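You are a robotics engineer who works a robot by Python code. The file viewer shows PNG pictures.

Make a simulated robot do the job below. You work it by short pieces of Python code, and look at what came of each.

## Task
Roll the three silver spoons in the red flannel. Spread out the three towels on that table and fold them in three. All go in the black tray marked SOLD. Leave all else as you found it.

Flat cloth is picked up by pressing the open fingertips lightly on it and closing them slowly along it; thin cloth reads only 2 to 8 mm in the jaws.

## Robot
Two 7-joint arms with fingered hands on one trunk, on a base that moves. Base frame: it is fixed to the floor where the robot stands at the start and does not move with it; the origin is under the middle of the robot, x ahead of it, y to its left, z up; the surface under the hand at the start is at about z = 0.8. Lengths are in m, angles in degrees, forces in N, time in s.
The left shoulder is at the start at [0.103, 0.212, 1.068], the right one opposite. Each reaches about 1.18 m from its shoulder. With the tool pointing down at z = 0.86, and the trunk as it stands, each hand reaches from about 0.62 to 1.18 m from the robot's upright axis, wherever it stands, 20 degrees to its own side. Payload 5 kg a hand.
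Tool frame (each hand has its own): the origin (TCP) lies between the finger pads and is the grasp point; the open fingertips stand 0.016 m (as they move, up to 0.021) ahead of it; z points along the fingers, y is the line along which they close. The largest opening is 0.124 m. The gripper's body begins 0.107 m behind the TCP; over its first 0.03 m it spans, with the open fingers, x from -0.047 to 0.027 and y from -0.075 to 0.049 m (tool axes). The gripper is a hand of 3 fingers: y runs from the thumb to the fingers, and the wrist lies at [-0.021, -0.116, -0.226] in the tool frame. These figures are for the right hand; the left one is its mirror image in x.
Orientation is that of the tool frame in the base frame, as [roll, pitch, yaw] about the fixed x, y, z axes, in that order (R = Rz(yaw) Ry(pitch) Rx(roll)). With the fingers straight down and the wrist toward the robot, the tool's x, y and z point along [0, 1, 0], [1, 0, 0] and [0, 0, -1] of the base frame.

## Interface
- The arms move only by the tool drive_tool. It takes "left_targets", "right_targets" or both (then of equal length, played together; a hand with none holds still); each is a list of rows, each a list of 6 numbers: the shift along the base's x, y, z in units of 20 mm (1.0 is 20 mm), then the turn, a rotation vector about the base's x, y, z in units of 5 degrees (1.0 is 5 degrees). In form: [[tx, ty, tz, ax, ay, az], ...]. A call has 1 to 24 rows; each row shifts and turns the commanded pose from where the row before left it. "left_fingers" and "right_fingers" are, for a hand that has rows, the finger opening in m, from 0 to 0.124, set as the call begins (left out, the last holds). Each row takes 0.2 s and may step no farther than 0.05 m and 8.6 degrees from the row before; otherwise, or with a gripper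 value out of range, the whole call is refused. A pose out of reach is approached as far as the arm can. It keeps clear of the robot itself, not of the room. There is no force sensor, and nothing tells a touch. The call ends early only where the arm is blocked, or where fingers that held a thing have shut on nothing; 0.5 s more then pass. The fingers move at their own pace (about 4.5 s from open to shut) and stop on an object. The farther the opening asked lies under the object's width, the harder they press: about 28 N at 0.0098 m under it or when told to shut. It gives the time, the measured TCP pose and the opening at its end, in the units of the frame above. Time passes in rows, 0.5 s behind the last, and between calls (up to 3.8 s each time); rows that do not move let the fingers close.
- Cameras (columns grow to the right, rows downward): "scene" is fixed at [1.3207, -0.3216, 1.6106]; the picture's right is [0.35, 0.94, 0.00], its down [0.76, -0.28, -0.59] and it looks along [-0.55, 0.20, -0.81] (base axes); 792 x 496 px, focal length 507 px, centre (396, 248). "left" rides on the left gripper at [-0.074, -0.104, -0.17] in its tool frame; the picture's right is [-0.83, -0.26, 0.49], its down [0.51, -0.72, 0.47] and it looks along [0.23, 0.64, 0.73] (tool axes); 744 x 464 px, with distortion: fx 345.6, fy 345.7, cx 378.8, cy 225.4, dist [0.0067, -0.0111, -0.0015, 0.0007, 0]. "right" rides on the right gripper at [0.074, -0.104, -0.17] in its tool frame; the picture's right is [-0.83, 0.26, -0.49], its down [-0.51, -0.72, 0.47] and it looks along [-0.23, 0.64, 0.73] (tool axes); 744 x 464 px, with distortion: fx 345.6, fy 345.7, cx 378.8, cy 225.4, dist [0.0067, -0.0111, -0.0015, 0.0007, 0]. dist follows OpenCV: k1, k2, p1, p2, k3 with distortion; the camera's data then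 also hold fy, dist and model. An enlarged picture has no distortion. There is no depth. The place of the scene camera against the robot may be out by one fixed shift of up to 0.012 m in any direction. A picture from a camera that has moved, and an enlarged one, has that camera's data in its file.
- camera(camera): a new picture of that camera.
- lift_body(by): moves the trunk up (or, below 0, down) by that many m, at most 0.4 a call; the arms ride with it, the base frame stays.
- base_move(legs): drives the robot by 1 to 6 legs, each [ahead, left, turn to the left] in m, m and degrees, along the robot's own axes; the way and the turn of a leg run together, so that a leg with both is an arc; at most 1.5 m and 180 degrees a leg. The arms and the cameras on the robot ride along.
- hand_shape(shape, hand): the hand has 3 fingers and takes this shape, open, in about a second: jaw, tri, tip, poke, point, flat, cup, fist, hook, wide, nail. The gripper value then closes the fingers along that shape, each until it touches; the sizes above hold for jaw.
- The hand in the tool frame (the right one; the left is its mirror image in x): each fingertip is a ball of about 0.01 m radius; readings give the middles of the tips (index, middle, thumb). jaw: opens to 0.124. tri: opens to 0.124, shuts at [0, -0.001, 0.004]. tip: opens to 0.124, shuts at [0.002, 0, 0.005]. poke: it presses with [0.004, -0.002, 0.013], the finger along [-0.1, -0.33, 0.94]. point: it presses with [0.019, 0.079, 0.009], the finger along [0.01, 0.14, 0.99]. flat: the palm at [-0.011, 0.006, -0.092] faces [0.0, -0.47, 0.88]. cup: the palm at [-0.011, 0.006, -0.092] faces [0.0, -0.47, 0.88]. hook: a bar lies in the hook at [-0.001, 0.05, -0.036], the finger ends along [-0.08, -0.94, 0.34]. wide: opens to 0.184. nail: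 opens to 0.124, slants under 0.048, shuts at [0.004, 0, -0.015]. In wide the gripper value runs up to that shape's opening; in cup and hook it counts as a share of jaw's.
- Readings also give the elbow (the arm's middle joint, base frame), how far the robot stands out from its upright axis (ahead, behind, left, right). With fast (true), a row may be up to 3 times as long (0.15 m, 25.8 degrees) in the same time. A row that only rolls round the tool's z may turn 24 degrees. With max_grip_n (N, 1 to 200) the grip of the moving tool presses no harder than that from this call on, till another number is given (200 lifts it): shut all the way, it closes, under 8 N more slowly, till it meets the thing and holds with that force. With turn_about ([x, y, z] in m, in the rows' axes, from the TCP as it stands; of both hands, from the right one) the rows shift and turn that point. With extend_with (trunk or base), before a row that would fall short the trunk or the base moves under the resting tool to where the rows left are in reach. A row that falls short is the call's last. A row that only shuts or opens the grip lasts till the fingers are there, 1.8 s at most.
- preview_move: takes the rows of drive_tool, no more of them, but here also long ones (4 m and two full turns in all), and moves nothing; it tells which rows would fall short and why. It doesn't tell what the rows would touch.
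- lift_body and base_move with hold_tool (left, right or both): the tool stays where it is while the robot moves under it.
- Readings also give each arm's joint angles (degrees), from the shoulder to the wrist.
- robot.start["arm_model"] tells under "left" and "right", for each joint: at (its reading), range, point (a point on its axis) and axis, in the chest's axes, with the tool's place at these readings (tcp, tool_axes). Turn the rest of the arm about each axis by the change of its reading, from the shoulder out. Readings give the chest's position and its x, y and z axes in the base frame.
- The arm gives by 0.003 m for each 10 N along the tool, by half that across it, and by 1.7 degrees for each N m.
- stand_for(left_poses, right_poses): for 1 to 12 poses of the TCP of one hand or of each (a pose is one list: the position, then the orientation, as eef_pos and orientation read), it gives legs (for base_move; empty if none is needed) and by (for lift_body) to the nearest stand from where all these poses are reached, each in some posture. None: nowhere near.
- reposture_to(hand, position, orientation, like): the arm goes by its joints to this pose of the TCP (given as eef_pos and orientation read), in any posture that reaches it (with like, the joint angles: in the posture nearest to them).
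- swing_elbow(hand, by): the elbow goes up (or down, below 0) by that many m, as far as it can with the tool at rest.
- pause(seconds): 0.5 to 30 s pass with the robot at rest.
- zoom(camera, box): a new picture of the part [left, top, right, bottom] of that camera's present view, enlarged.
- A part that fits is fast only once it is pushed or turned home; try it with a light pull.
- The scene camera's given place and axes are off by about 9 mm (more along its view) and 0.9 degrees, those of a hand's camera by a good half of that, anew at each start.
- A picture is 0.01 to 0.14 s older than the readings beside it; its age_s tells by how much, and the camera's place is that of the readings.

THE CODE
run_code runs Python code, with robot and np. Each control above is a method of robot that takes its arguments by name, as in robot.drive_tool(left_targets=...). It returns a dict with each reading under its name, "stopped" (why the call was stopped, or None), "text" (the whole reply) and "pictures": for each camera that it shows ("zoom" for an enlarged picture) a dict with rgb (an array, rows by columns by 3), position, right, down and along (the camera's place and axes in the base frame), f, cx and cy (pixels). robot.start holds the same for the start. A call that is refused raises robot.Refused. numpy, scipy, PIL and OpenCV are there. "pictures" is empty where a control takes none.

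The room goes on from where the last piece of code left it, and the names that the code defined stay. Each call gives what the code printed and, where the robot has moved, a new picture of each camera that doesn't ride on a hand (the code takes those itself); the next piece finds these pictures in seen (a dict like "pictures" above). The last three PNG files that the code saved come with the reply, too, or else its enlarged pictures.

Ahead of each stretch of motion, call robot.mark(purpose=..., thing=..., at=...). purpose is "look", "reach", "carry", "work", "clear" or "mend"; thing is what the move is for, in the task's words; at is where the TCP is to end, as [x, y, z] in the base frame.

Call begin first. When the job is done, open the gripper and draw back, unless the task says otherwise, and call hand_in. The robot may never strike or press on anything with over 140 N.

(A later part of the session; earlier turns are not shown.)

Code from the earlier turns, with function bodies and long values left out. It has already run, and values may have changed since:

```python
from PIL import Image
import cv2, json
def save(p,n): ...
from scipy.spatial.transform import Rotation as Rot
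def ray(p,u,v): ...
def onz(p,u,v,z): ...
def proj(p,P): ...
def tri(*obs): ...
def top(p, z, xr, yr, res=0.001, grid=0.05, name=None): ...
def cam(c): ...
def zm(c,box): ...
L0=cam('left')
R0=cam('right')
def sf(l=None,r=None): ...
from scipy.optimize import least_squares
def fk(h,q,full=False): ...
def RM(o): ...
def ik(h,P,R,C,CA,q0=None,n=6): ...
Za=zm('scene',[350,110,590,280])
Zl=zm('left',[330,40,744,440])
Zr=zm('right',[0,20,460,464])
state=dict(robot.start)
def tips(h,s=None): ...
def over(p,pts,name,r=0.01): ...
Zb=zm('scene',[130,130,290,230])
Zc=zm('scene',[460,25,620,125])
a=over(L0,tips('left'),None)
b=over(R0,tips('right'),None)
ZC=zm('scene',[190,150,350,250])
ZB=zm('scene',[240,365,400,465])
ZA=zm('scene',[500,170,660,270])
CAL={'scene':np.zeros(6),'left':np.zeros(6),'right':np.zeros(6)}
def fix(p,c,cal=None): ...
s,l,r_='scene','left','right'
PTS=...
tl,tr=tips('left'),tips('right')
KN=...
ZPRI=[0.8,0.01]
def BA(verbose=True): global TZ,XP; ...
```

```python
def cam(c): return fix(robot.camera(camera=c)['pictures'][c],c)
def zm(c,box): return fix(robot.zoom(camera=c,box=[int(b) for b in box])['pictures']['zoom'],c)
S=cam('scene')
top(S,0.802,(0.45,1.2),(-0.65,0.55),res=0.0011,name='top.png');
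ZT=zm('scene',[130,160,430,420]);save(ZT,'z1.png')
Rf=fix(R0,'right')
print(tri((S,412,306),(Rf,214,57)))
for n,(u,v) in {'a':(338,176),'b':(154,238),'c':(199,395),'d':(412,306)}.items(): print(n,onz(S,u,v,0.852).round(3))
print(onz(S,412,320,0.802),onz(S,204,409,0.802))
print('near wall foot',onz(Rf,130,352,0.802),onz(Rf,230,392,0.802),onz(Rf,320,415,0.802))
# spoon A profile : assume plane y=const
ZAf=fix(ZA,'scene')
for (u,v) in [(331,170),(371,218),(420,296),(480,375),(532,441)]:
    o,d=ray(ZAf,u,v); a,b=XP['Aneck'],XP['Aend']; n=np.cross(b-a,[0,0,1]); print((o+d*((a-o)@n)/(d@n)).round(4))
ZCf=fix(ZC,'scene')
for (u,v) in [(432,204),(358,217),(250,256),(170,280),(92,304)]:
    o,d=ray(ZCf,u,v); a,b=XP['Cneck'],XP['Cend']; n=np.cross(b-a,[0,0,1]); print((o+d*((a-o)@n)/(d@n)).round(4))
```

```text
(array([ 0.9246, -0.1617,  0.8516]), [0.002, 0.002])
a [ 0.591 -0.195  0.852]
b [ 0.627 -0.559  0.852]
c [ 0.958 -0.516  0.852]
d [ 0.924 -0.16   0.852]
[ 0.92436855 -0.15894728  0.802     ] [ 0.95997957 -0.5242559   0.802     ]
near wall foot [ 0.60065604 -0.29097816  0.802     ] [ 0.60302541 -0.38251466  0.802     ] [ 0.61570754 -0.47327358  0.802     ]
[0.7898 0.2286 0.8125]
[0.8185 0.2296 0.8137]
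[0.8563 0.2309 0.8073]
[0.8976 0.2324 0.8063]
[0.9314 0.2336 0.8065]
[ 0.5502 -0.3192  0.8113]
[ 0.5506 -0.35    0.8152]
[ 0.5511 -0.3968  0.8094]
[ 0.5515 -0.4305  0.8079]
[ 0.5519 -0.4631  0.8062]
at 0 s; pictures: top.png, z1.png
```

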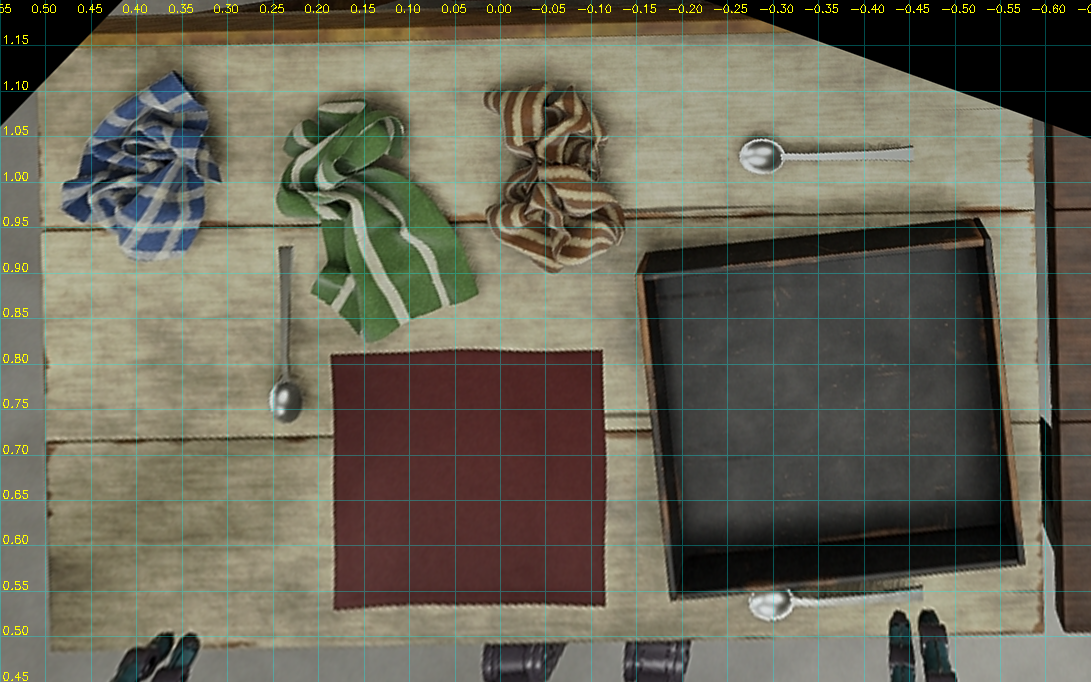

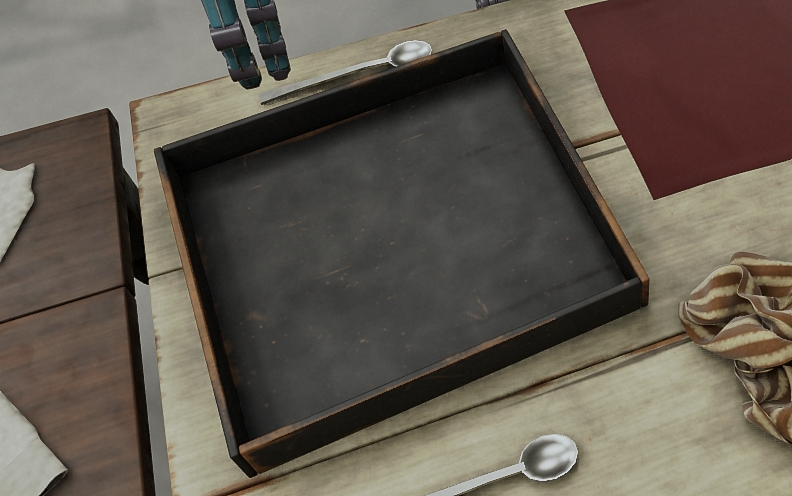

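```python
def upd(r,show=True):
    global state
    state.update({k:v for k,v in r.items() if k!='pictures'})
    if show:
        print('t',r.get('time_s'),'stopped',r.get('stopped'))
        for h in ['left','right']:
            print(' ',h,np.round(state[h+'_eef_pos'],4).tolist(),np.round(state[h+'_orientation'],1).tolist(),'w',state[h+'_grip_width'],'q',np.round(state[h+'_joint angles']).astype(int).tolist(),'el',np.round(state[h+'_elbow'],2).tolist())
    return r
robot.mark(purpose='reach',thing='silver spoons',at=[0.551,-0.354,0.82])
r=upd(robot.lift_body(by=0.25,hold_tool='both')); print(r['text'])
```

```text
t 4.4 stopped None
  left [0.5991, 0.2068, 0.9776] [-179.7, 0.3, 89.8] w 0.1239 q [73, 61, -66, 130, 39, -79, 67] el [0.27, 0.61, 1.18]
  right [0.6458, -0.4177, 1.0086] [179.7, -0.1, 90.0] w 0.1236 q [-19, 117, 13, 117, 55, -33, 69] el [0.21, -0.64, 1.47]
time_s: 4.4
left_eef_pos: [0.5991, 0.2068, 0.9776]
left_orientation: [-179.7, 0.3, 89.8]
left_grip_width: 0.1239
left_shape: jaw
left_fingertips: [[-0.0087, 0.0712, 0.0045], [0.0154, 0.0706, 0.0048], [-0.0001, -0.0718, 0.001]]
left_joint angles: [73.2, 61.0, -66.0, 130.3, 39.1, -78.8, 66.9]
left_elbow: [0.2671, 0.6141, 1.179]
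right_eef_pos: [0.6458, -0.4177, 1.0086]
right_orientation: [179.7, -0.1, 90.0]
right_grip_width: 0.1236
right_shape: jaw
right_fingertips: [[0.0095, 0.0711, 0.0036], [-0.0154, 0.072, 0.0048], [0.0001, -0.0726, 0.002]]
right_joint angles: [-19.3, 116.7, 13.4, 117.4, 55.2, -32.6, 68.9]
right_elbow: [0.2121, -0.635, 1.473]
trunk travel left (down, up): [-0.507, 0.057]
robot x, y, heading: [0.0054, -0.0012, -0.1]
stands out: [0.74, 0.26, 0.7, 0.73]
chest position: [0.0278, -0.0, 1.3253]
chest axes: [[0.9469, 0.0001, -0.3214], [-0.0001, 1.0, 0.0], [0.3214, 0.0, 0.9469]]
at 4 s; pictures: scene
```

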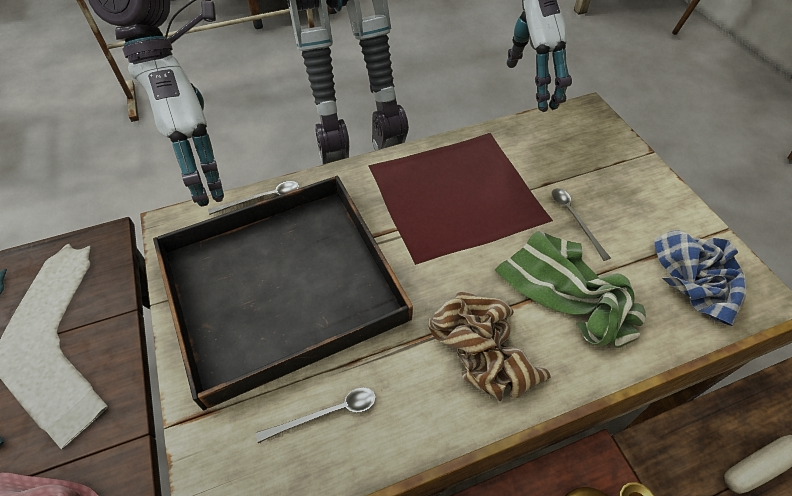

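```python
def chest(): return np.array(state['chest position']),np.array(state['chest axes']).T
def ORI(yaw=90,tilt=0,side=0):
    # tilt>0: wrist swings toward the fingers' side (tool z points toward the thumb side)
    return RM([180,0,yaw])@Rot.from_euler('x',tilt,degrees=True).as_matrix()@Rot.from_euler('y',side,degrees=True).as_matrix()
print(ORI(90,30).round(2))
C,CA=chest()
tests=[('right',[0.551,-0.354,0.82],ORI()),('right',[1.033,-0.345,0.82],ORI()),('right',[0.625,0.045,0.82],ORI()),('right',[0.555,-0.08,0.82],ORI()),('right',[0.68,-0.08,0.83],ORI(90,60)),('right',[0.51,-0.08,0.83],ORI(90,-25)),
('left',[0.825,0.23,0.82],ORI(180)),('left',[0.825,0.23,0.82],ORI(0)),('left',[0.625,0.045,0.82],ORI()),('left',[1.1,0.36,0.82],ORI()),('left',[1.1,0.0,0.82],ORI()),('right',[1.1,-0.08,0.82],ORI())]
for dx in [0.1,0.15,0.2,0.25,0.3]:
    print('dx',dx)
    for h,P,R in tests:
        e,q=ik(h,P,R,C+[dx,0,0],CA,q0=state[h+'_joint angles'],n=3); print('  ',h,P,round(e,2),q.round().astype(int))
```

```text
[[ 0.    0.87 -0.5 ]
 [ 1.   -0.    0.  ]
 [ 0.   -0.5  -0.87]]
dx 0.1
   right [0.551, -0.354, 0.82] 0.0 [-50 104  19 134   5 -48 100]
   right [1.033, -0.345, 0.82] 0.0 [ 94  39 -99  60  66 -35  37]
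   right [0.625, 0.045, 0.82] 0.0 [ 42  22 -59 122  -1 -96  61]
   right [0.555, -0.08, 0.82] 0.0 [ 55  47 -79 136   8 -89  82]
   right [0.68, -0.08, 0.83] 0.0 [ 90  31 -96  84  94 -87  52]
   right [0.51, -0.08, 0.83] 0.01 [ 32  47 -77 140 142  86 -98]
   left [0.825, 0.23, 0.82] 0.0 [  79   33  -79   87   43 -112  140]
   left [0.825, 0.23, 0.82] 0.0 [ 73  45 -67  77 102 -66 -71]
   left [0.625, 0.045, 0.82] 0.0 [ 61  41 -78 127  13 -87  80]
   left [1.1, 0.36, 0.82] 0.0 [ 82  26 -60  36  57 -44   9]
   left [1.1, 0.0, 0.82] 0.0 [ 85   3 -71  34  40 -49  39]
   right [1.1, -0.08, 0.82] 0.0 [ 91  12 -91  41  56 -44  43]
dx 0.15
   right [0.551, -0.354, 0.82] 0.0 [-19  78  -5 138  12 -52  71]
   right [1.033, -0.345, 0.82] 0.0 [ 92  46 -97  72  57 -38  45]
   right [0.625, 0.045, 0.82] 0.0 [ 26  15 -48 127 -13 -96  47]
   right [0.555, -0.08, 0.82] 0.0 [ 30  42 -57 140  -3 -93  66]
   right [0.68, -0.08, 0.83] 0.0 [  92   34 -101   93   95  -83   57]
   right [0.51, -0.08, 0.83] 0.68 [ 33  48 -86 141 135  91 -94]
   left [0.825, 0.23, 0.82] 0.0 [  81   37  -86   95   48 -112  147]
   left [0.825, 0.23, 0.82] 0.0 [ 68  49 -63  87  99 -65 -67]
   left [0.625, 0.045, 0.82] 0.0 [ 58  42 -80 132   9 -91  83]
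   left [1.1, 0.36, 0.82] 0.0 [ 79  36 -65  55  54 -46  21]
   left [1.1, 0.0, 0.82] 0.0 [ 82  12 -73  53  35 -56  49]
   right [1.1, -0.08, 0.82] 0.0 [ 92  20 -96  58  51 -47  57]
dx 0.2
   right [0.551, -0.354, 0.82] 0.57 [-44 128 -12 141 157  59 -38]
   right [1.033, -0.345, 0.82] 0.0 [-61 141  34  82  50 -21  84]
   right [0.625, 0.045, 0.82] 0.0 [  46   27  -74  131   -2 -102   75]
   right [0.555, -0.08, 0.82] 2.37 [ -10   -1  -20  141  160   78 -168]
   right [0.68, -0.08, 0.83] 0.0 [  94   37 -104  101   95  -80   63]
   right [0.51, -0.08, 0.83] 1.69 [   0   42  -60  141  122   75 -106]
   left [0.825, 0.23, 0.82] 0.0 [  83   40  -90  103   51 -112  154]
   left [0.825, 0.23, 0.82] 0.0 [ 63  54 -60  95  97 -64 -63]
   left [0.625, 0.045, 0.82] 0.0 [ 55  42 -82 137   5 -95  85]
   left [1.1, 0.36, 0.82] 0.0 [ 76  43 -67  68  51 -47  30]
   left [1.1, 0.0, 0.82] 0.0 [ 81  17 -76  66  33 -61  57]
   right [1.1, -0.08, 0.82] 0.0 [ 87  26 -88  70  42 -54  60]
dx 0.25
   right [0.551, -0.354, 0.82] 2.62 [-36 109 -19 141 154  52 -54]
   right [1.033, -0.345, 0.82] 0.0 [-59 137  33  91  39 -24  93]
   right [0.625, 0.045, 0.82] 0.0 [  23   20  -59  135  161  101 -125]
   right [0.555, -0.08, 0.82] 4.76 [  -4   22  -38  141  155   84 -139]
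   right [0.68, -0.08, 0.83] 0.0 [  90   40 -101  108   90  -81   68]
   right [0.51, -0.08, 0.83] 2.08 [  33   46 -103  141  120  101  -89]
   left [0.825, 0.23, 0.82] 0.0 [  84   43  -95  110   53 -112  161]
   left [0.825, 0.23, 0.82] 0.0 [ 60  58 -61 103  96 -60 -60]
   left [0.625, 0.045, 0.82] 0.09 [ 55  42 -88 141   0 -99  89]
   left [1.1, 0.36, 0.82] 0.0 [ 62  44 -48  78  42 -55  28]
   left [1.1, 0.0, 0.82] 0.0 [ 79  22 -77  77  31 -65  62]
   right [1.1, -0.08, 0.82] 0.0 [ 89  30 -93  81  39 -56  69]
dx 0.3
   right [0.551, -0.354, 0.82] 4.05 [ -50   45   21  141 -161   38 -146]
   right [1.033, -0.345, 0.82] 0.0 [-56 134  29  99  29 -27 102]
   right [0.625, 0.045, 0.82] 0.0 [  29   25  -72  138  161  106 -113]
   right [0.555, -0.08, 0.82] 6.44 [  -1   31  -53  141  146   87 -124]
   right [0.68, -0.08, 0.83] 0.0 [  89   42 -102  115   88  -80   73]
   right [0.51, -0.08, 0.83] 1.88 [  25   46 -104  141  112  101  -90]
   left [0.825, 0.23, 0.82] 0.0 [  86   44  -99  117   55 -112  167]
   left [0.825, 0.23, 0.82] 0.0 [ 59  63 -64 110  95 -56 -58]
   left [0.625, 0.045, 0.82] 2.56 [  76   35 -116  141    5 -103  112]
   left [1.1, 0.36, 0.82] 0.0 [ 69  53 -65  88  44 -50  41]
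   left [1.1, 0.0, 0.82] 0.0 [ 75  25 -75  87  27 -70  65]
   right [1.1, -0.08, 0.82] 0.0 [ 86  34 -91  90  35 -61  72]
at 4 s; pictures: none, as the robot has not moved
```

```python
from scipy.interpolate import PchipInterpolator, CubicHermiteSpline
CMD={}
def meas(h): return np.array(state[h+'_eef_pos'],float),RM(state[h+'_orientation'])
def sync(*hs):
    for h in hs or ('left','right'): CMD[h]=meas(h)
def plan(h,keys,ease=True):
    # keys: [(row index, P or None, R or None)]
    P0,R0=CMD[h]; ks=[0];Ps=[P0];Rs=[R0]
    for k,P,R in keys:
        ks.append(k);Ps.append(Ps[-1] if P is None else np.array(P,float));Rs.append(Rs[-1] if R is None else R)
    V=np.array([np.r_[P,Rot.from_matrix(R@R0.T).as_rotvec()] for P,R in zip(Ps,Rs)])
    ks=np.array(ks,float)
    pc=PchipInterpolator(ks,V); d=pc.derivative()(ks)
    if ease:
        d[0]=0.5*(V[1]-V[0])/(ks[1]-ks[0]); d[-1]=0.4*(V[-1]-V[-2])/(ks[-1]-ks[-2])
    W=CubicHermiteSpline(ks,V,d)(np.arange(int(ks[-1])+1))
    return [(w[:3],Rot.from_rotvec(w[3:]).as_matrix()@R0) for w in W]
def torows(ps):
    return [np.r_[(b[0]-a[0])/0.02,np.degrees(Rot.from_matrix(b[1]@a[1].T).as_rotvec())/5].round(4).tolist() for a,b in zip(ps[:-1],ps[1:])]
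def go(left=None,right=None,lf=None,rf=None,dry=False,ease=True,show=True,**kw):
    pl={h:plan(h,k,ease) for h,k in (('left',left),('right',right)) if k}
    n=max(len(p) for p in pl.values())
    for h in pl: pl[h]+= [pl[h][-1]]*(n-len(pl[h]))
    rows={h:torows(p) for h,p in pl.items()}
    for h,r in rows.items():
        a=np.array(r); ms=np.linalg.norm(a[:,:3],axis=1).max()*0.02; mr=np.linalg.norm(a[:,3:],axis=1).max()*5
        lim=3 if kw.get('fast') else 1
        if dry: print(h,'rows',len(r),'max step',round(ms,3),round(mr,1))
        else: assert ms<=0.05*lim and mr<=8.6*lim,(h,ms,mr)
    if dry:
        if n-1>24:
            idx=np.unique(np.linspace(0,n-1,25).round().astype(int)); rows={h:torows([p[i] for i in idx]) for h,p in pl.items()}
        print(robot.preview_move(**{h+'_targets':r for h,r in rows.items()})['text']); return
    for i in range(0,n-1,24):
        a={h+'_targets':r[i:i+24] for h,r in rows.items()}
        if lf is not None and 'left' in rows: a['left_fingers']=lf
        if rf is not None and 'right' in rows: a['right_fingers']=rf
        r=robot.drive_tool(**a,**kw); upd(r,show and (i+24>=n-1 or r['stopped']))
        if r['stopped']:
            print('STOPPED',r['text']); sync(*rows); return r
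    for h in pl:
        CMD[h]=pl[h][-1]
        if show:
            P,R=meas(h); print('   err',h,((P-CMD[h][0])*1000).round(1),np.degrees(Rot.from_matrix(R@CMD[h][1].T).as_rotvec()).round(1),'tips',tips(h).round(4).tolist())
    return r
r=upd(robot.base_move(legs=[[0.11,0,0]],hold_tool='both')); print(r['robot x, y, heading'],r['chest position'])
sync()
go(right=[(9,[0.551,-0.354,0.88],ORI(90.7))],left=[(14,[0.825,0.23,0.88],ORI(2))],dry=True)
go(left=[(14,[0.825,0.23,0.88],ORI(182)),(16,[0.825,0.23,0.82],None)],dry=True)
```

```text
t 7.2 stopped None
  left [0.5997, 0.2059, 0.9787] [-179.7, 0.3, 89.8] w 0.1239 q [69, 67, -67, 142, 35, -82, 74] el [0.32, 0.64, 1.19]
  right [0.6454, -0.4173, 1.0089] [179.6, -0.1, 89.9] w 0.1236 q [1, 105, -4, 129, 50, -41, 66] el [0.21, -0.67, 1.43]
[0.0937, 0.0004, 0.1] [0.1189, -0.0001, 1.3282]
left rows 14 max step 0.022 8.0
right rows 14 max step 0.024 0.1
every row is in reach
left fingertips at the last pose, as now bent (base frame): [[0.818, 0.159, 0.876], [0.843, 0.16, 0.875], [0.822, 0.302, 0.878]]
right fingertips at the last pose, as now bent (base frame): [[0.622, -0.344, 0.876], [0.623, -0.369, 0.875], [0.479, -0.355, 0.878]]
left rows 16 max step 0.03 9.1
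every row is in reach
left fingertips at the last pose, as now bent (base frame): [[0.831, 0.301, 0.816], [0.807, 0.301, 0.815], [0.828, 0.158, 0.818]]
at 7 s; pictures: scene
```

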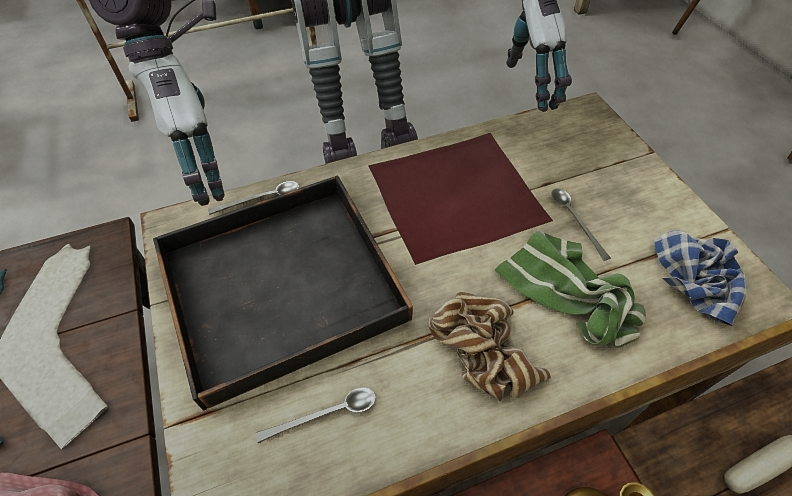

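```python
robot.mark(purpose='reach',thing='silver spoons',at=[0.551,-0.354,0.82])
r=go(right=[(17,[0.551,-0.354,0.885],ORI(90.7))],left=[(17,[0.825,0.230,0.875],ORI(182))],lf=0.032,rf=0.03)
print(state['left_fingertips'],state['right_fingertips'])
L1=cam('left');R1=cam('right')
def line(a,b,n=8): return [np.array(a)+(np.array(b)-np.array(a))*t for t in np.linspace(0,1,n)]
im=over(L1,tips('left'),None); L1o=dict(L1,rgb=im); over(L1o,[XP['Aneck'],XP['Aend'],XP['F2']],'left.png',r=0.002)
im=over(R1,tips('right'),None); R1o=dict(R1,rgb=im); over(R1o,[XP['Cneck'],XP['Cend']],'right.png',r=0.002)
Z=zm('scene',[130,30,690,330]);over(Z,list(tips('left'))+list(tips('right')),'z1.png');
```

```text
t 11.5 stopped None
  left [0.8251, 0.23, 0.8753] [180.0, 0.0, -177.8] w 0.0304 q [83, 34, -80, 88, 47, -115, 142] el [0.52, 0.45, 1.15]
  right [0.5507, -0.3536, 0.8853] [-180.0, -0.1, 90.8] w 0.0312 q [-30, 99, 9, 138, 18, -48, 86] el [0.22, -0.68, 1.35]
   err left [0.1 0.  0.3] [0.  0.  0.2] tips [[0.8326, 0.2552, 0.8699], [0.8093, 0.2552, 0.8701], [0.8257, 0.2031, 0.8705]]
   err right [-0.3  0.4  0.3] [0.1 0.  0.1] tips [[0.5753, -0.3451, 0.8789], [0.5765, -0.3696, 0.8809], [0.5249, -0.3538, 0.8819]]
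[[-0.0085, 0.0249, 0.0054], [0.0148, 0.0258, 0.0052], [0.0004, -0.0269, 0.0048]] [[0.0081, 0.0247, 0.0064], [-0.0164, 0.0256, 0.0044], [0.0002, -0.0258, 0.0034]]
at 11 s; pictures: scene, left.png, right.png, z1.png
```

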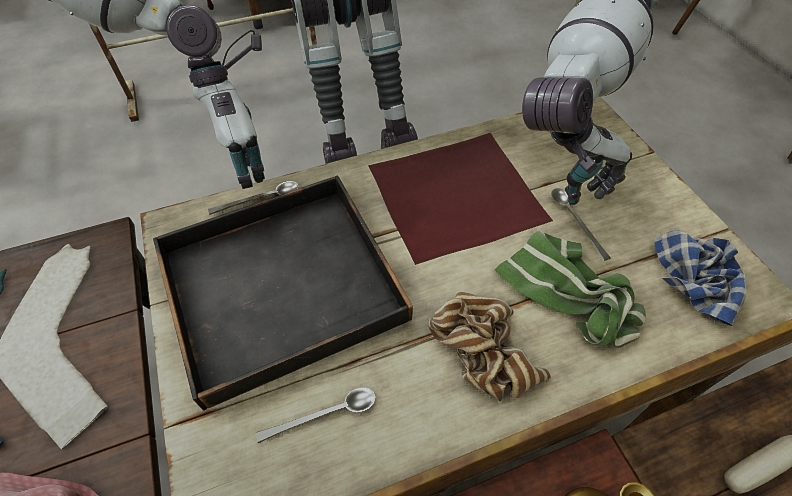

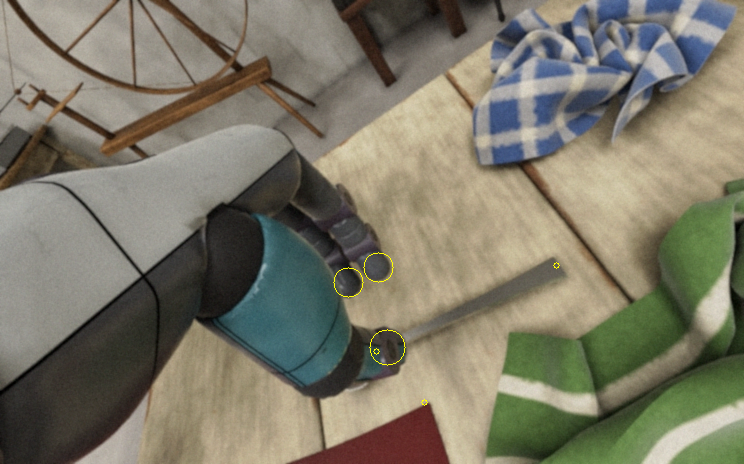

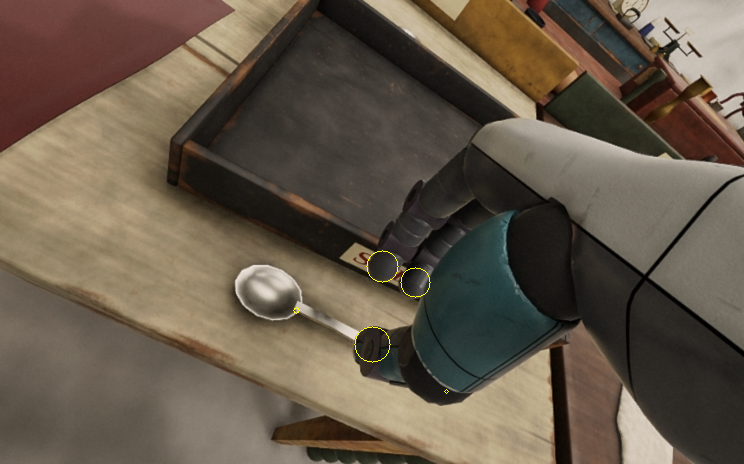

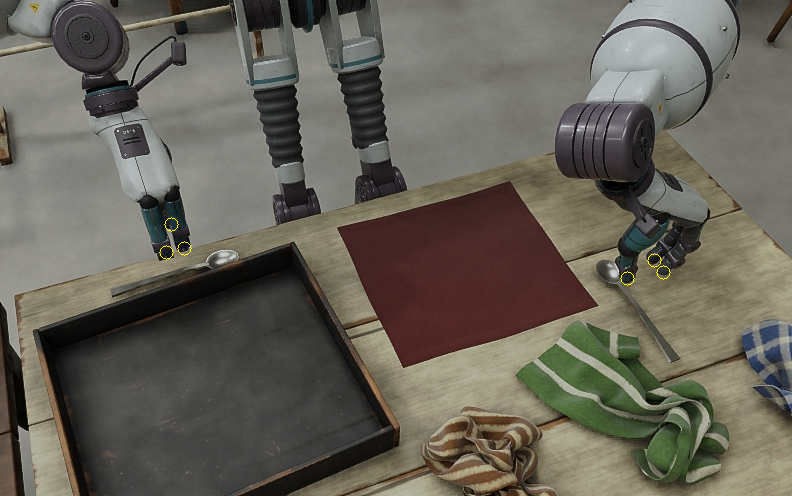

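```python
def raw(c): return robot.camera(camera=c)['pictures'][c]
L1r=raw('left');R1r=raw('right')
PTS['Aend'][1].append((L1r,l,560,266)); PTS['F2'][1].append((L1r,l,431,403))
PTS['Cneck'][1].append((R1r,r_,298,307)); PTS['F3'][1].append((R1r,r_,233,11)); PTS['s2'][1].append((R1r,r_,183,43))
PTS['Ctip'][1][:]=[PTS['Ctip'][1][0]]; PTS['Ctip']=(0.01,PTS['Ctip'][1])
BA(False); print({k:v.round(4).tolist() for k,v in XP.items()})
R1=cam('right');L1=cam('left')
print('wall foot',onz(R1,168,183,TZ),onz(R1,260,222,TZ),onz(R1,345,266,TZ))
Z=zm('scene',[530,120,670,220])
P,R=meas('left')
pts=[P+R@np.array([-0.0085,y,z]) for y in (0.04,0.05,0.06,0.07) for z in (-0.02,-0.04,-0.06)]
im=over(Z,tips('left'),None);over(dict(Z,rgb=im),pts,'z1.png',r=0.0008);
```

```text
TZ 0.8019923224252109 +- 0.0016869230052484294 cost 19.428508401503972
scene [-1.9  1.8 13. ] [-0.06 -0.83 -0.27]
left [-0.2 -1.7  1.8] [ 0.68 -0.43 -0.22]
right [-1.3 -5.   6.6] [-0.44  0.1  -0.55]
{'F1': [0.5352, 0.1833, 0.8042], 'F2': [0.8142, 0.1857, 0.8036], 'F3': [0.8186, -0.1123, 0.8036], 'F4': [0.537, -0.1151, 0.804], 's1': [0.724, 0.1836, 0.8026], 's2': [0.7278, -0.1146, 0.8031], 's3': [0.7468, -0.1149, 0.8033], 'Aend': [0.9327, 0.2331, 0.8059], 'Aneck': [0.7914, 0.2285, 0.8125], 'Bend': [1.0341, -0.4528, 0.8066], 'Bneck': [1.033, -0.3101, 0.8097], 'Cneck': [0.5518, -0.3193, 0.8127], 'Ctip': [0.5505, -0.2732, 0.812], 'Cend': [0.5518, -0.4632, 0.806]}
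wall foot [ 0.5937481  -0.19343922  0.80199232] [ 0.60465948 -0.26292064  0.80199232] [ 0.60948235 -0.34193351  0.80199232]
at 11 s; pictures: z1.png
```

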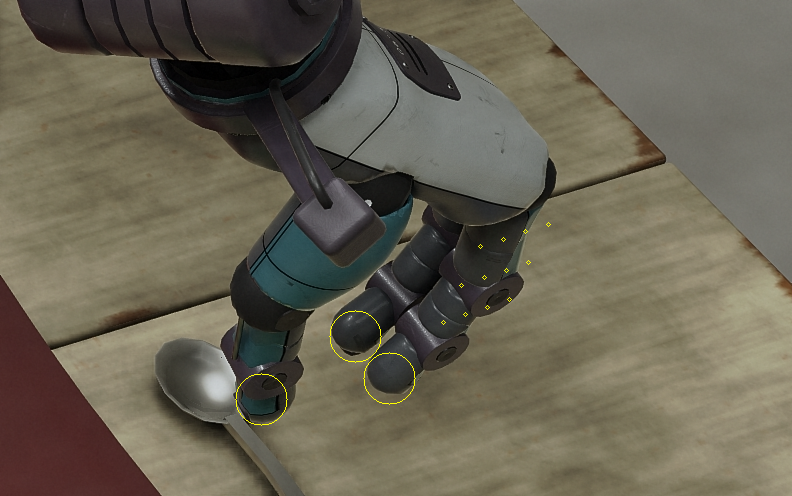

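```python
P,R=meas('left')
def intool(p,u,v,x,P,R):
    o,d=ray(p,u,v); o=R.T@(o-P); d=R.T@d; return (o+d*(x-o[0])/d[0]).round(4)
print('tip',intool(Z,391,372,-0.0085,P,R))
for n,uv in {'DIP':(447,353),'DIPedge':(469,345),'PIP':(498,297),'PIPedge':(523,289),'thumbDIP':(275,381)}.items(): print(n,intool(Z,*uv,-0.02 if n[0]!='t' else -0.012,P,R))
print('MCP',intool(Z,556,178,0.0,P,R))
for t in (-15,-20,-25):
    go(right=[(8,[0.552,-0.36,0.82],ORI(90,t))],dry=True)
```

```text
tip [-0.0085  0.0247  0.0019]
DIP [-0.02    0.0348 -0.0163]
DIPedge [-0.02    0.0446 -0.0167]
PIP [-0.02    0.0472 -0.0416]
PIPedge [-0.02    0.0584 -0.0414]
thumbDIP [-0.012  -0.0381 -0.0234]
MCP [ 0.      0.0738 -0.074 ]
right rows 8 max step 0.01 2.4
every row is in reach
right fingertips at the last pose, as now bent (base frame): [[0.576, -0.352, 0.821], [0.577, -0.376, 0.822], [0.528, -0.36, 0.81]]
right rows 8 max step 0.01 3.2
every row is in reach
right fingertips at the last pose, as now bent (base frame): [[0.576, -0.352, 0.823], [0.577, -0.376, 0.824], [0.528, -0.36, 0.808]]
right rows 8 max step 0.01 4.0
every row is in reach
right fingertips at the last pose, as now bent (base frame): [[0.576, -0.352, 0.826], [0.577, -0.376, 0.826], [0.53, -0.36, 0.806]]
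at 11 s; pictures: scene
```

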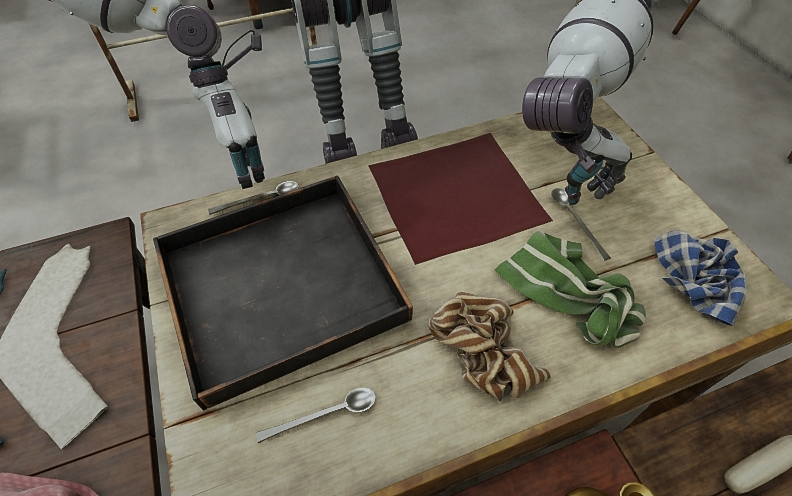

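```python
r=go(right=[(4,[0.546,-0.356,0.85],ORI(90.5,-5)),(9,[0.546,-0.356,0.8185],None)],left=[(4,[0.826,0.2297,0.845],ORI(182)),(9,[0.826,0.2297,0.8185],None)])
print(state['left_fingertips'],state['right_fingertips'])
save(zm('left',[280,200,560,420]),'left.png');save(zm('right',[200,200,480,420]),'right.png');save(zm('scene',[530,160,670,260]),'z1.png')
```

```text
t 13.7 stopped None
  left [0.8256, 0.2302, 0.8182] [180.0, 0.0, -177.8] w 0.0304 q [82, 32, -85, 84, 48, -109, 143] el [0.52, 0.44, 1.14]
  right [0.5455, -0.3562, 0.8209] [175.2, 0.1, 90.5] w 0.0315 q [-52, 104, 18, 134, -5, -49, 106] el [0.27, -0.67, 1.33]
   err left [-0.4  0.5 -0.3] [ 0.  -0.   0.2] tips [[0.8331, 0.2554, 0.8128], [0.8098, 0.2554, 0.813], [0.8262, 0.2033, 0.8134]]
   err right [-0.5 -0.2  2.4] [-0.1  0.2 -0. ] tips [[0.5706, -0.3479, 0.8166], [0.5715, -0.3724, 0.8187], [0.5208, -0.3567, 0.8155]]
[[-0.0085, 0.0249, 0.0054], [0.0148, 0.0258, 0.0052], [0.0004, -0.0269, 0.0048]] [[0.0081, 0.0247, 0.0064], [-0.0164, 0.0256, 0.0044], [-0.0003, -0.0251, 0.0033]]
at 14 s; pictures: scene, left.png, right.png, z1.png
```

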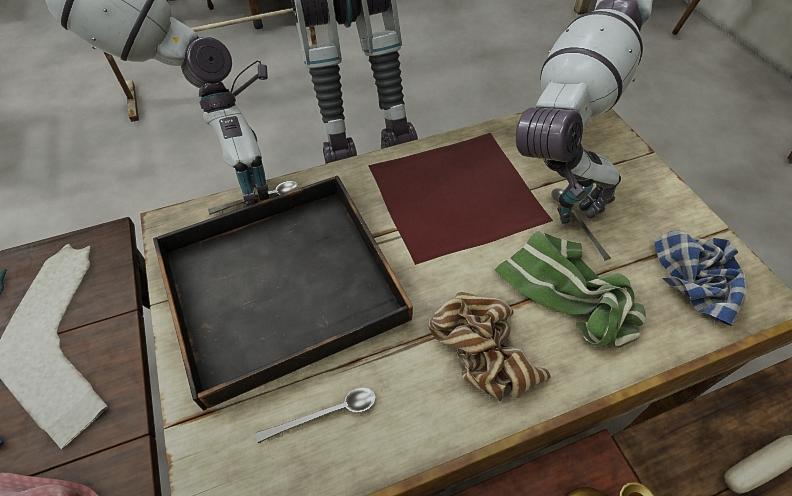

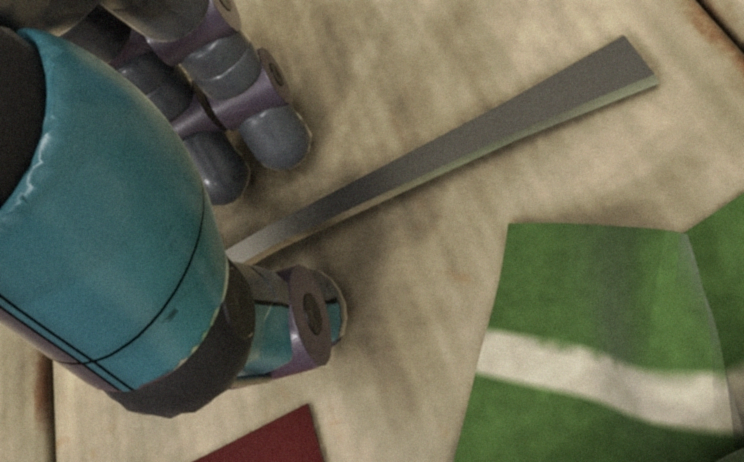

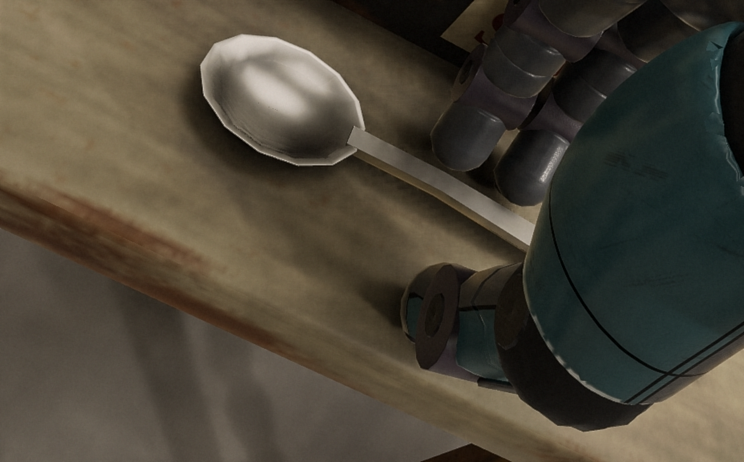

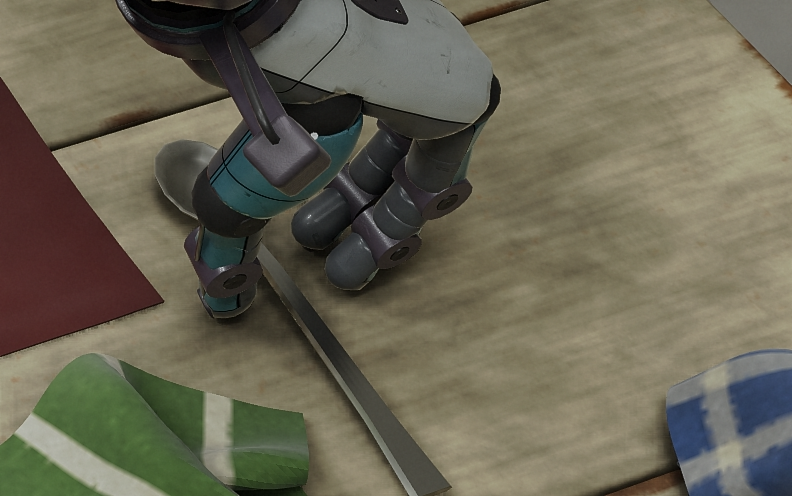

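```python
r=go(right=[(4,[0.549,-0.356,0.8205],ORI(90.5,-3)),(7,None,None)],left=[(3,[0.826,0.2297,0.8175],None),(7,None,None)],lf=0.0,rf=0.0,max_grip_n=12)
print(state['left_fingertips'],state['right_fingertips'])
save(zm('left',[280,200,560,420]),'left.png');save(zm('right',[200,200,480,420]),'right.png')
```

```text
t 15.6 stopped None
  left [0.8264, 0.2302, 0.8192] [180.0, 0.1, -177.8] w 0.0 q [82, 32, -85, 84, 48, -109, 143] el [0.52, 0.44, 1.14]
  right [0.5488, -0.3562, 0.8209] [177.1, -0.1, 90.6] w 0.0059 q [-51, 105, 18, 133, -1, -47, 104] el [0.27, -0.67, 1.34]
   err left [0.4 0.5 1.7] [ 0.  -0.1  0.2] tips [[0.836, 0.2359, 0.8136], [0.8107, 0.2376, 0.8143], [0.8268, 0.221, 0.8157]]
   err right [-0.2 -0.2  0.4] [0.1 0.1 0.1] tips [[0.5602, -0.3471, 0.8177], [0.5627, -0.3722, 0.8177], [0.5411, -0.3565, 0.8175]]
[[-0.0098, 0.0053, 0.0056], [0.0154, 0.008, 0.0049], [0.0, -0.0092, 0.0035]] [[0.009, 0.0113, 0.0038], [-0.0162, 0.0136, 0.0039], [-0.0002, -0.0079, 0.003]]
at 16 s; pictures: scene, left.png, right.png
```

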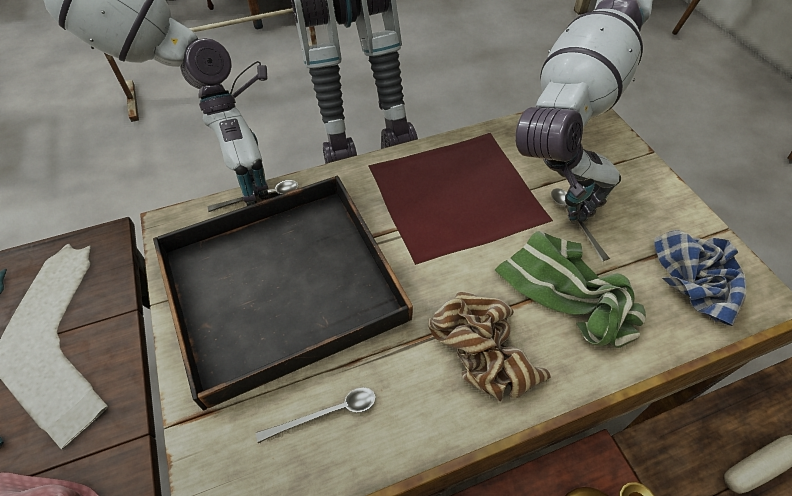

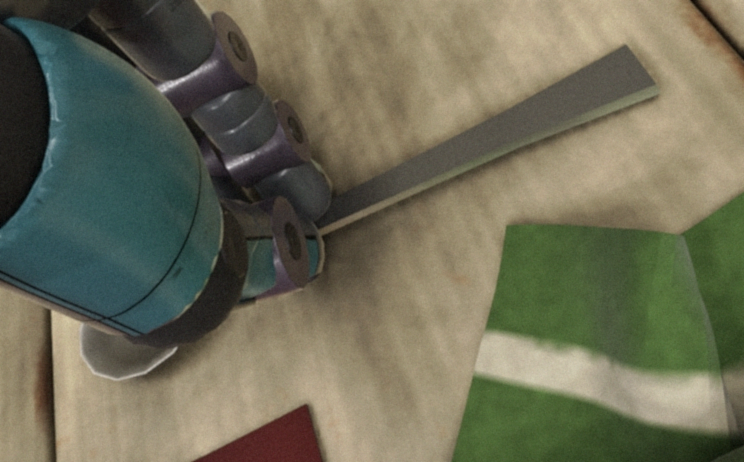

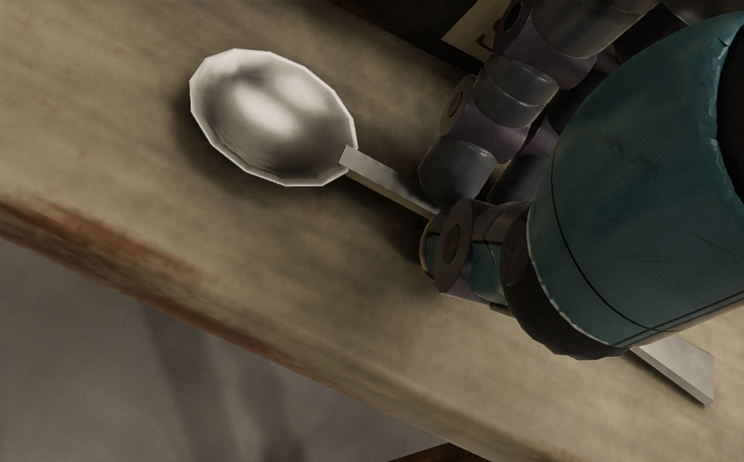

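```python
Z=zm('scene',[535,170,665,255]);over(Z,tips('left'),'z1.png')
ZL=zm('left',[330,250,470,340]);over(ZL,tips('left'),'left.png')
ZR=zm('right',[290,250,430,340]);over(ZR,tips('right'),'right.png');
```

```text
at 16 s; pictures: z1.png, left.png, right.png
```

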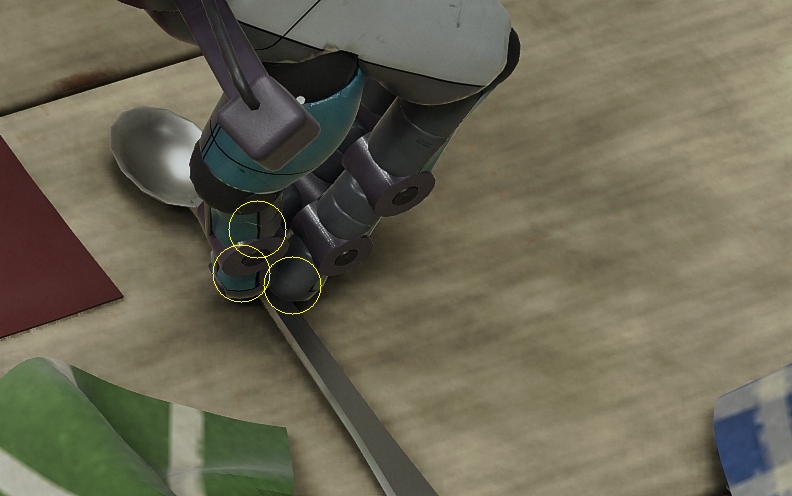

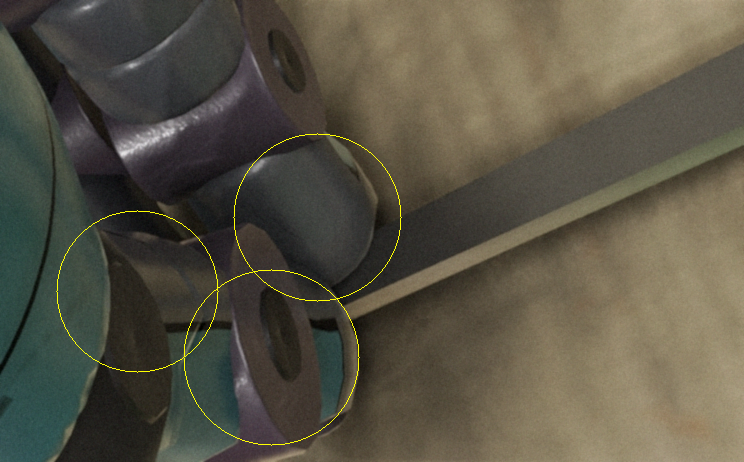

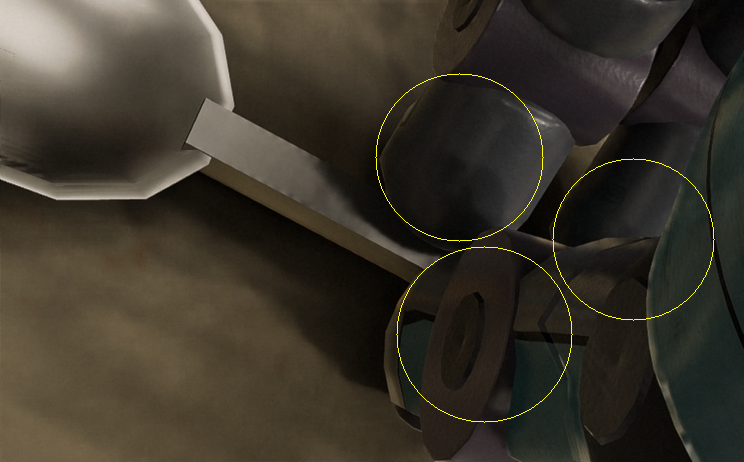

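```python
robot.mark(purpose='mend',thing='silver spoons',at=[0.826,0.2297,0.813])
r=go(right=[(5,[0.545,-0.356,0.85],None),(8,[0.545,-0.35,0.89],None)],left=[(4,None,None),(8,[0.826,0.2297,0.8125],None)],lf=0.022)
print(state['left_fingertips'],state['right_fingertips'])
save(zm('left',[280,200,560,420]),'left.png');save(zm('right',[200,200,560,440]),'right.png');save(zm('scene',[170,110,350,230]),'z1.png')
```

```text
t 17.0 stopped stopped in row 6 (right hand): the held thing left the tool; the commanded pose is now the measured one
  left [0.8258, 0.2301, 0.8172] [180.0, 0.0, -177.8] w 0.0229 q [82, 32, -85, 84, 47, -109, 143] el [0.52, 0.44, 1.14]
  right [0.5444, -0.356, 0.8509] [177.1, -0.1, 90.6] w 0.0 q [-42, 100, 13, 136, 5, -47, 97] el [0.24, -0.68, 1.34]
STOPPED time_s: 17.0
left_eef_pos: [0.8258, 0.2301, 0.8172]
left_orientation: [180.0, 0.0, -177.8]
left_grip_width: 0.0229
left_shape: jaw
left_fingertips: [[-0.0096, 0.0216, 0.0057], [0.0148, 0.021, 0.0057], [-0.0002, -0.0224, 0.0027]]
left_joint angles: [82.3, 32.1, -84.9, 83.6, 47.4, -109.2, 143.2]
left_elbow: [0.521, 0.435, 1.1402]
right_eef_pos: [0.5444, -0.356, 0.8509]
right_orientation: [177.1, -0.1, 90.6]
right_grip_width: 0.0
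right_shape: jaw
right_fingertips: [[0.0086, 0.0073, 0.0056], [-0.0161, 0.0072, 0.0037], [-0.0002, -0.0053, 0.0036]]
right_joint angles: [-41.7, 100.5, 13.3, 136.0, 4.8, -47.4, 96.6]
right_elbow: [0.2372, -0.681, 1.34]
left joints allow a turn about the tool's z of: [130.0, -30.0]
right joints allow a turn about the tool's z of: [80.0, -320.0]
trunk travel left (down, up): [-0.508, 0.055]
robot x, y, heading: [0.0938, 0.0004, 0.1]
stands out: [0.83, 0.26, 0.52, 0.77]
chest position: [0.1182, 0.0001, 1.3288]
chest axes: [[0.9497, -0.0005, -0.3131], [0.0006, 1.0, 0.0], [0.3131, -0.0002, 0.9497]]
stopped in row 6 (right hand): the held thing left the tool; the commanded pose is now the measured one
[[-0.0096, 0.0216, 0.0057], [0.0148, 0.021, 0.0057], [-0.0002, -0.0224, 0.0027]] [[0.0086, 0.0073, 0.0056], [-0.0161, 0.0072, 0.0037], [-0.0002, -0.0053, 0.0036]]
at 17 s; pictures: scene, left.png, right.png, z1.png
```

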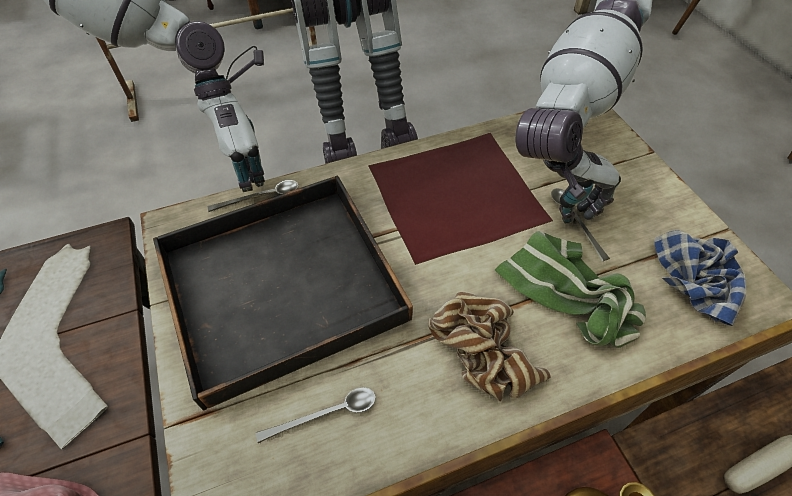

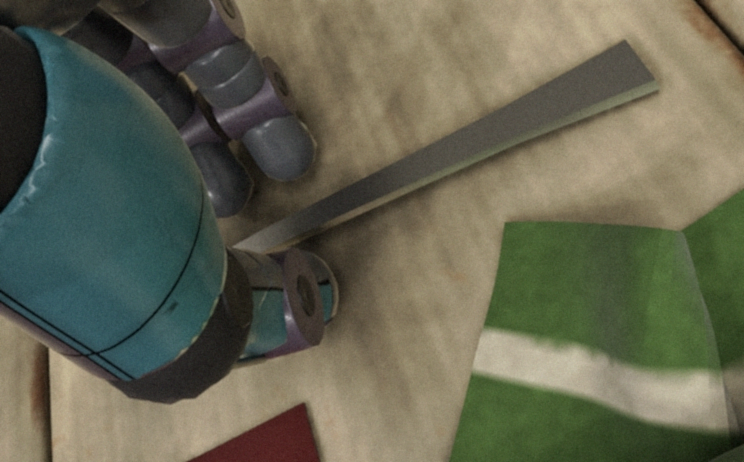

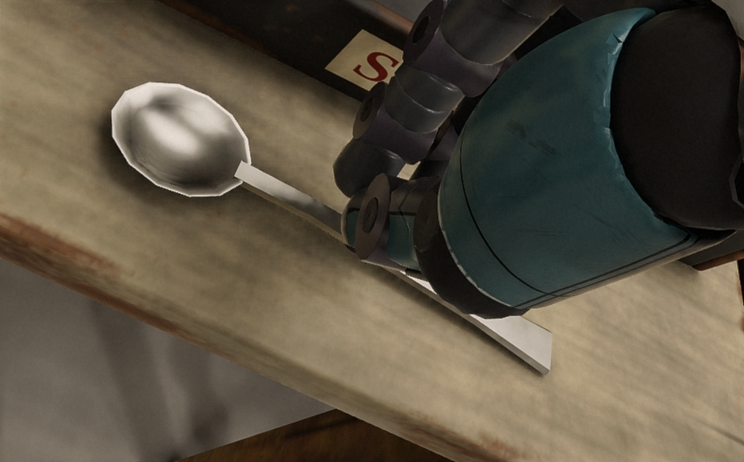

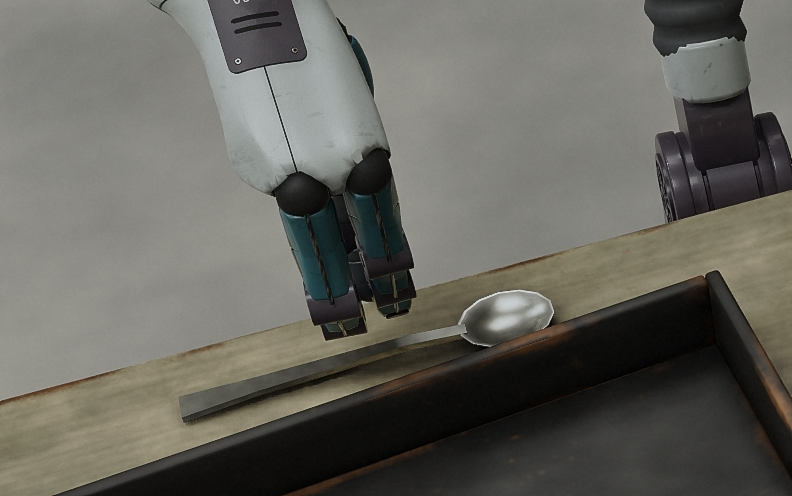

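```python
Zr=zm('right',[240,220,480,420]);save(Zr,'right.png');Zs=zm('scene',[195,150,327,233]);save(Zs,'z1.png')
```

```text
at 17 s; pictures: right.png, z1.png
```

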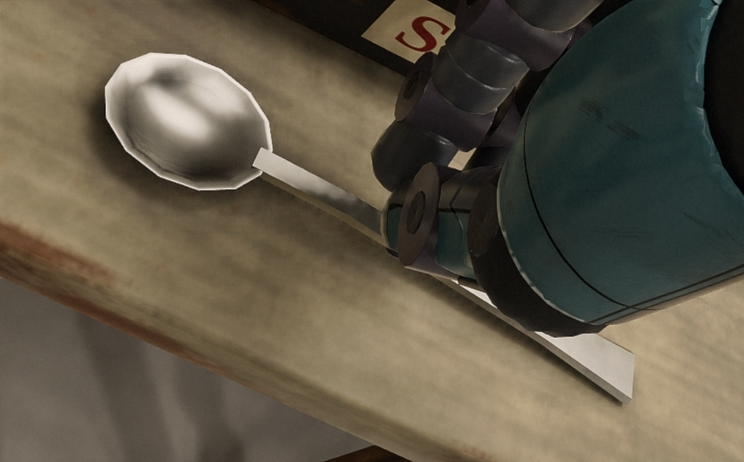

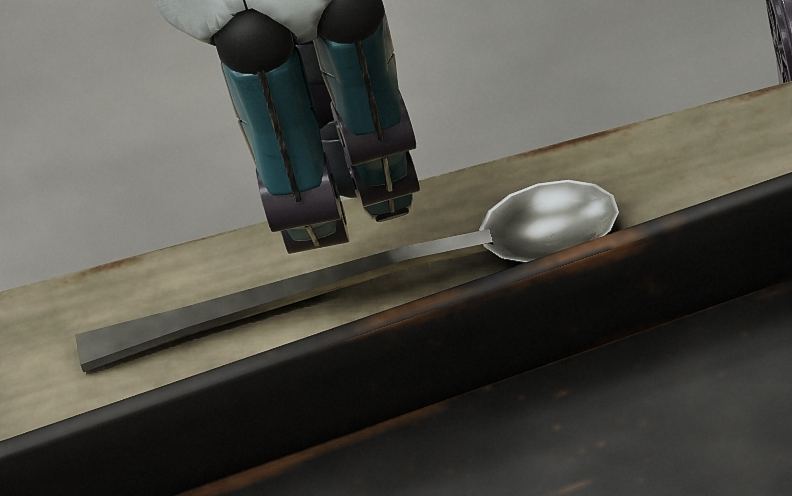

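```python
print('neck near',tri((Zs,489,229),(Zr,252,165)))
print('neck far',tri((Zs,492,241),(Zr,262,149)))
print('end near',tri((Zs,76,333),(Zr,632,398)))
print('end far',tri((Zs,81,364),(Zr,634,354)))
print(onz(Zs,85,372,TZ), onz(Zr,623,404,TZ))
a=tri((Zs,492,241),(Zr,262,149))[0]; b=tri((Zs,81,364),(Zr,634,354))[0]
for uv in [(400,260),(370,271),(275,302),(180,330)]:
    o,d=ray(Zs,*uv); print(uv,[(o+d*(x-o[0])/d[0]).round(4).tolist() for x in (a[0],a[0]+0.001)])
```

```text
neck near (array([ 0.5452, -0.3181,  0.814 ]), [0.0009, 0.0009])
neck far (array([ 0.5511, -0.3185,  0.8139]), [0.0007, 0.0007])
end near (array([ 0.54  , -0.4618,  0.8093]), [0.0012, 0.0012])
end far (array([ 0.5543, -0.4619,  0.8088]), [0.0013, 0.0013])
[ 0.55080549 -0.46349243  0.80199232] [ 0.54043495 -0.46313506  0.80199232]
(400, 260) [[0.5511, -0.3511, 0.8165], [0.5521, -0.351, 0.8175]]
(370, 271) [[0.5511, -0.3619, 0.815], [0.5521, -0.3618, 0.816]]
(275, 302) [[0.5511, -0.3956, 0.812], [0.5521, -0.3955, 0.813]]
(180, 330) [[0.5511, -0.4287, 0.8104], [0.5521, -0.4285, 0.8115]]
at 17 s; pictures: none, as the robot has not moved
```

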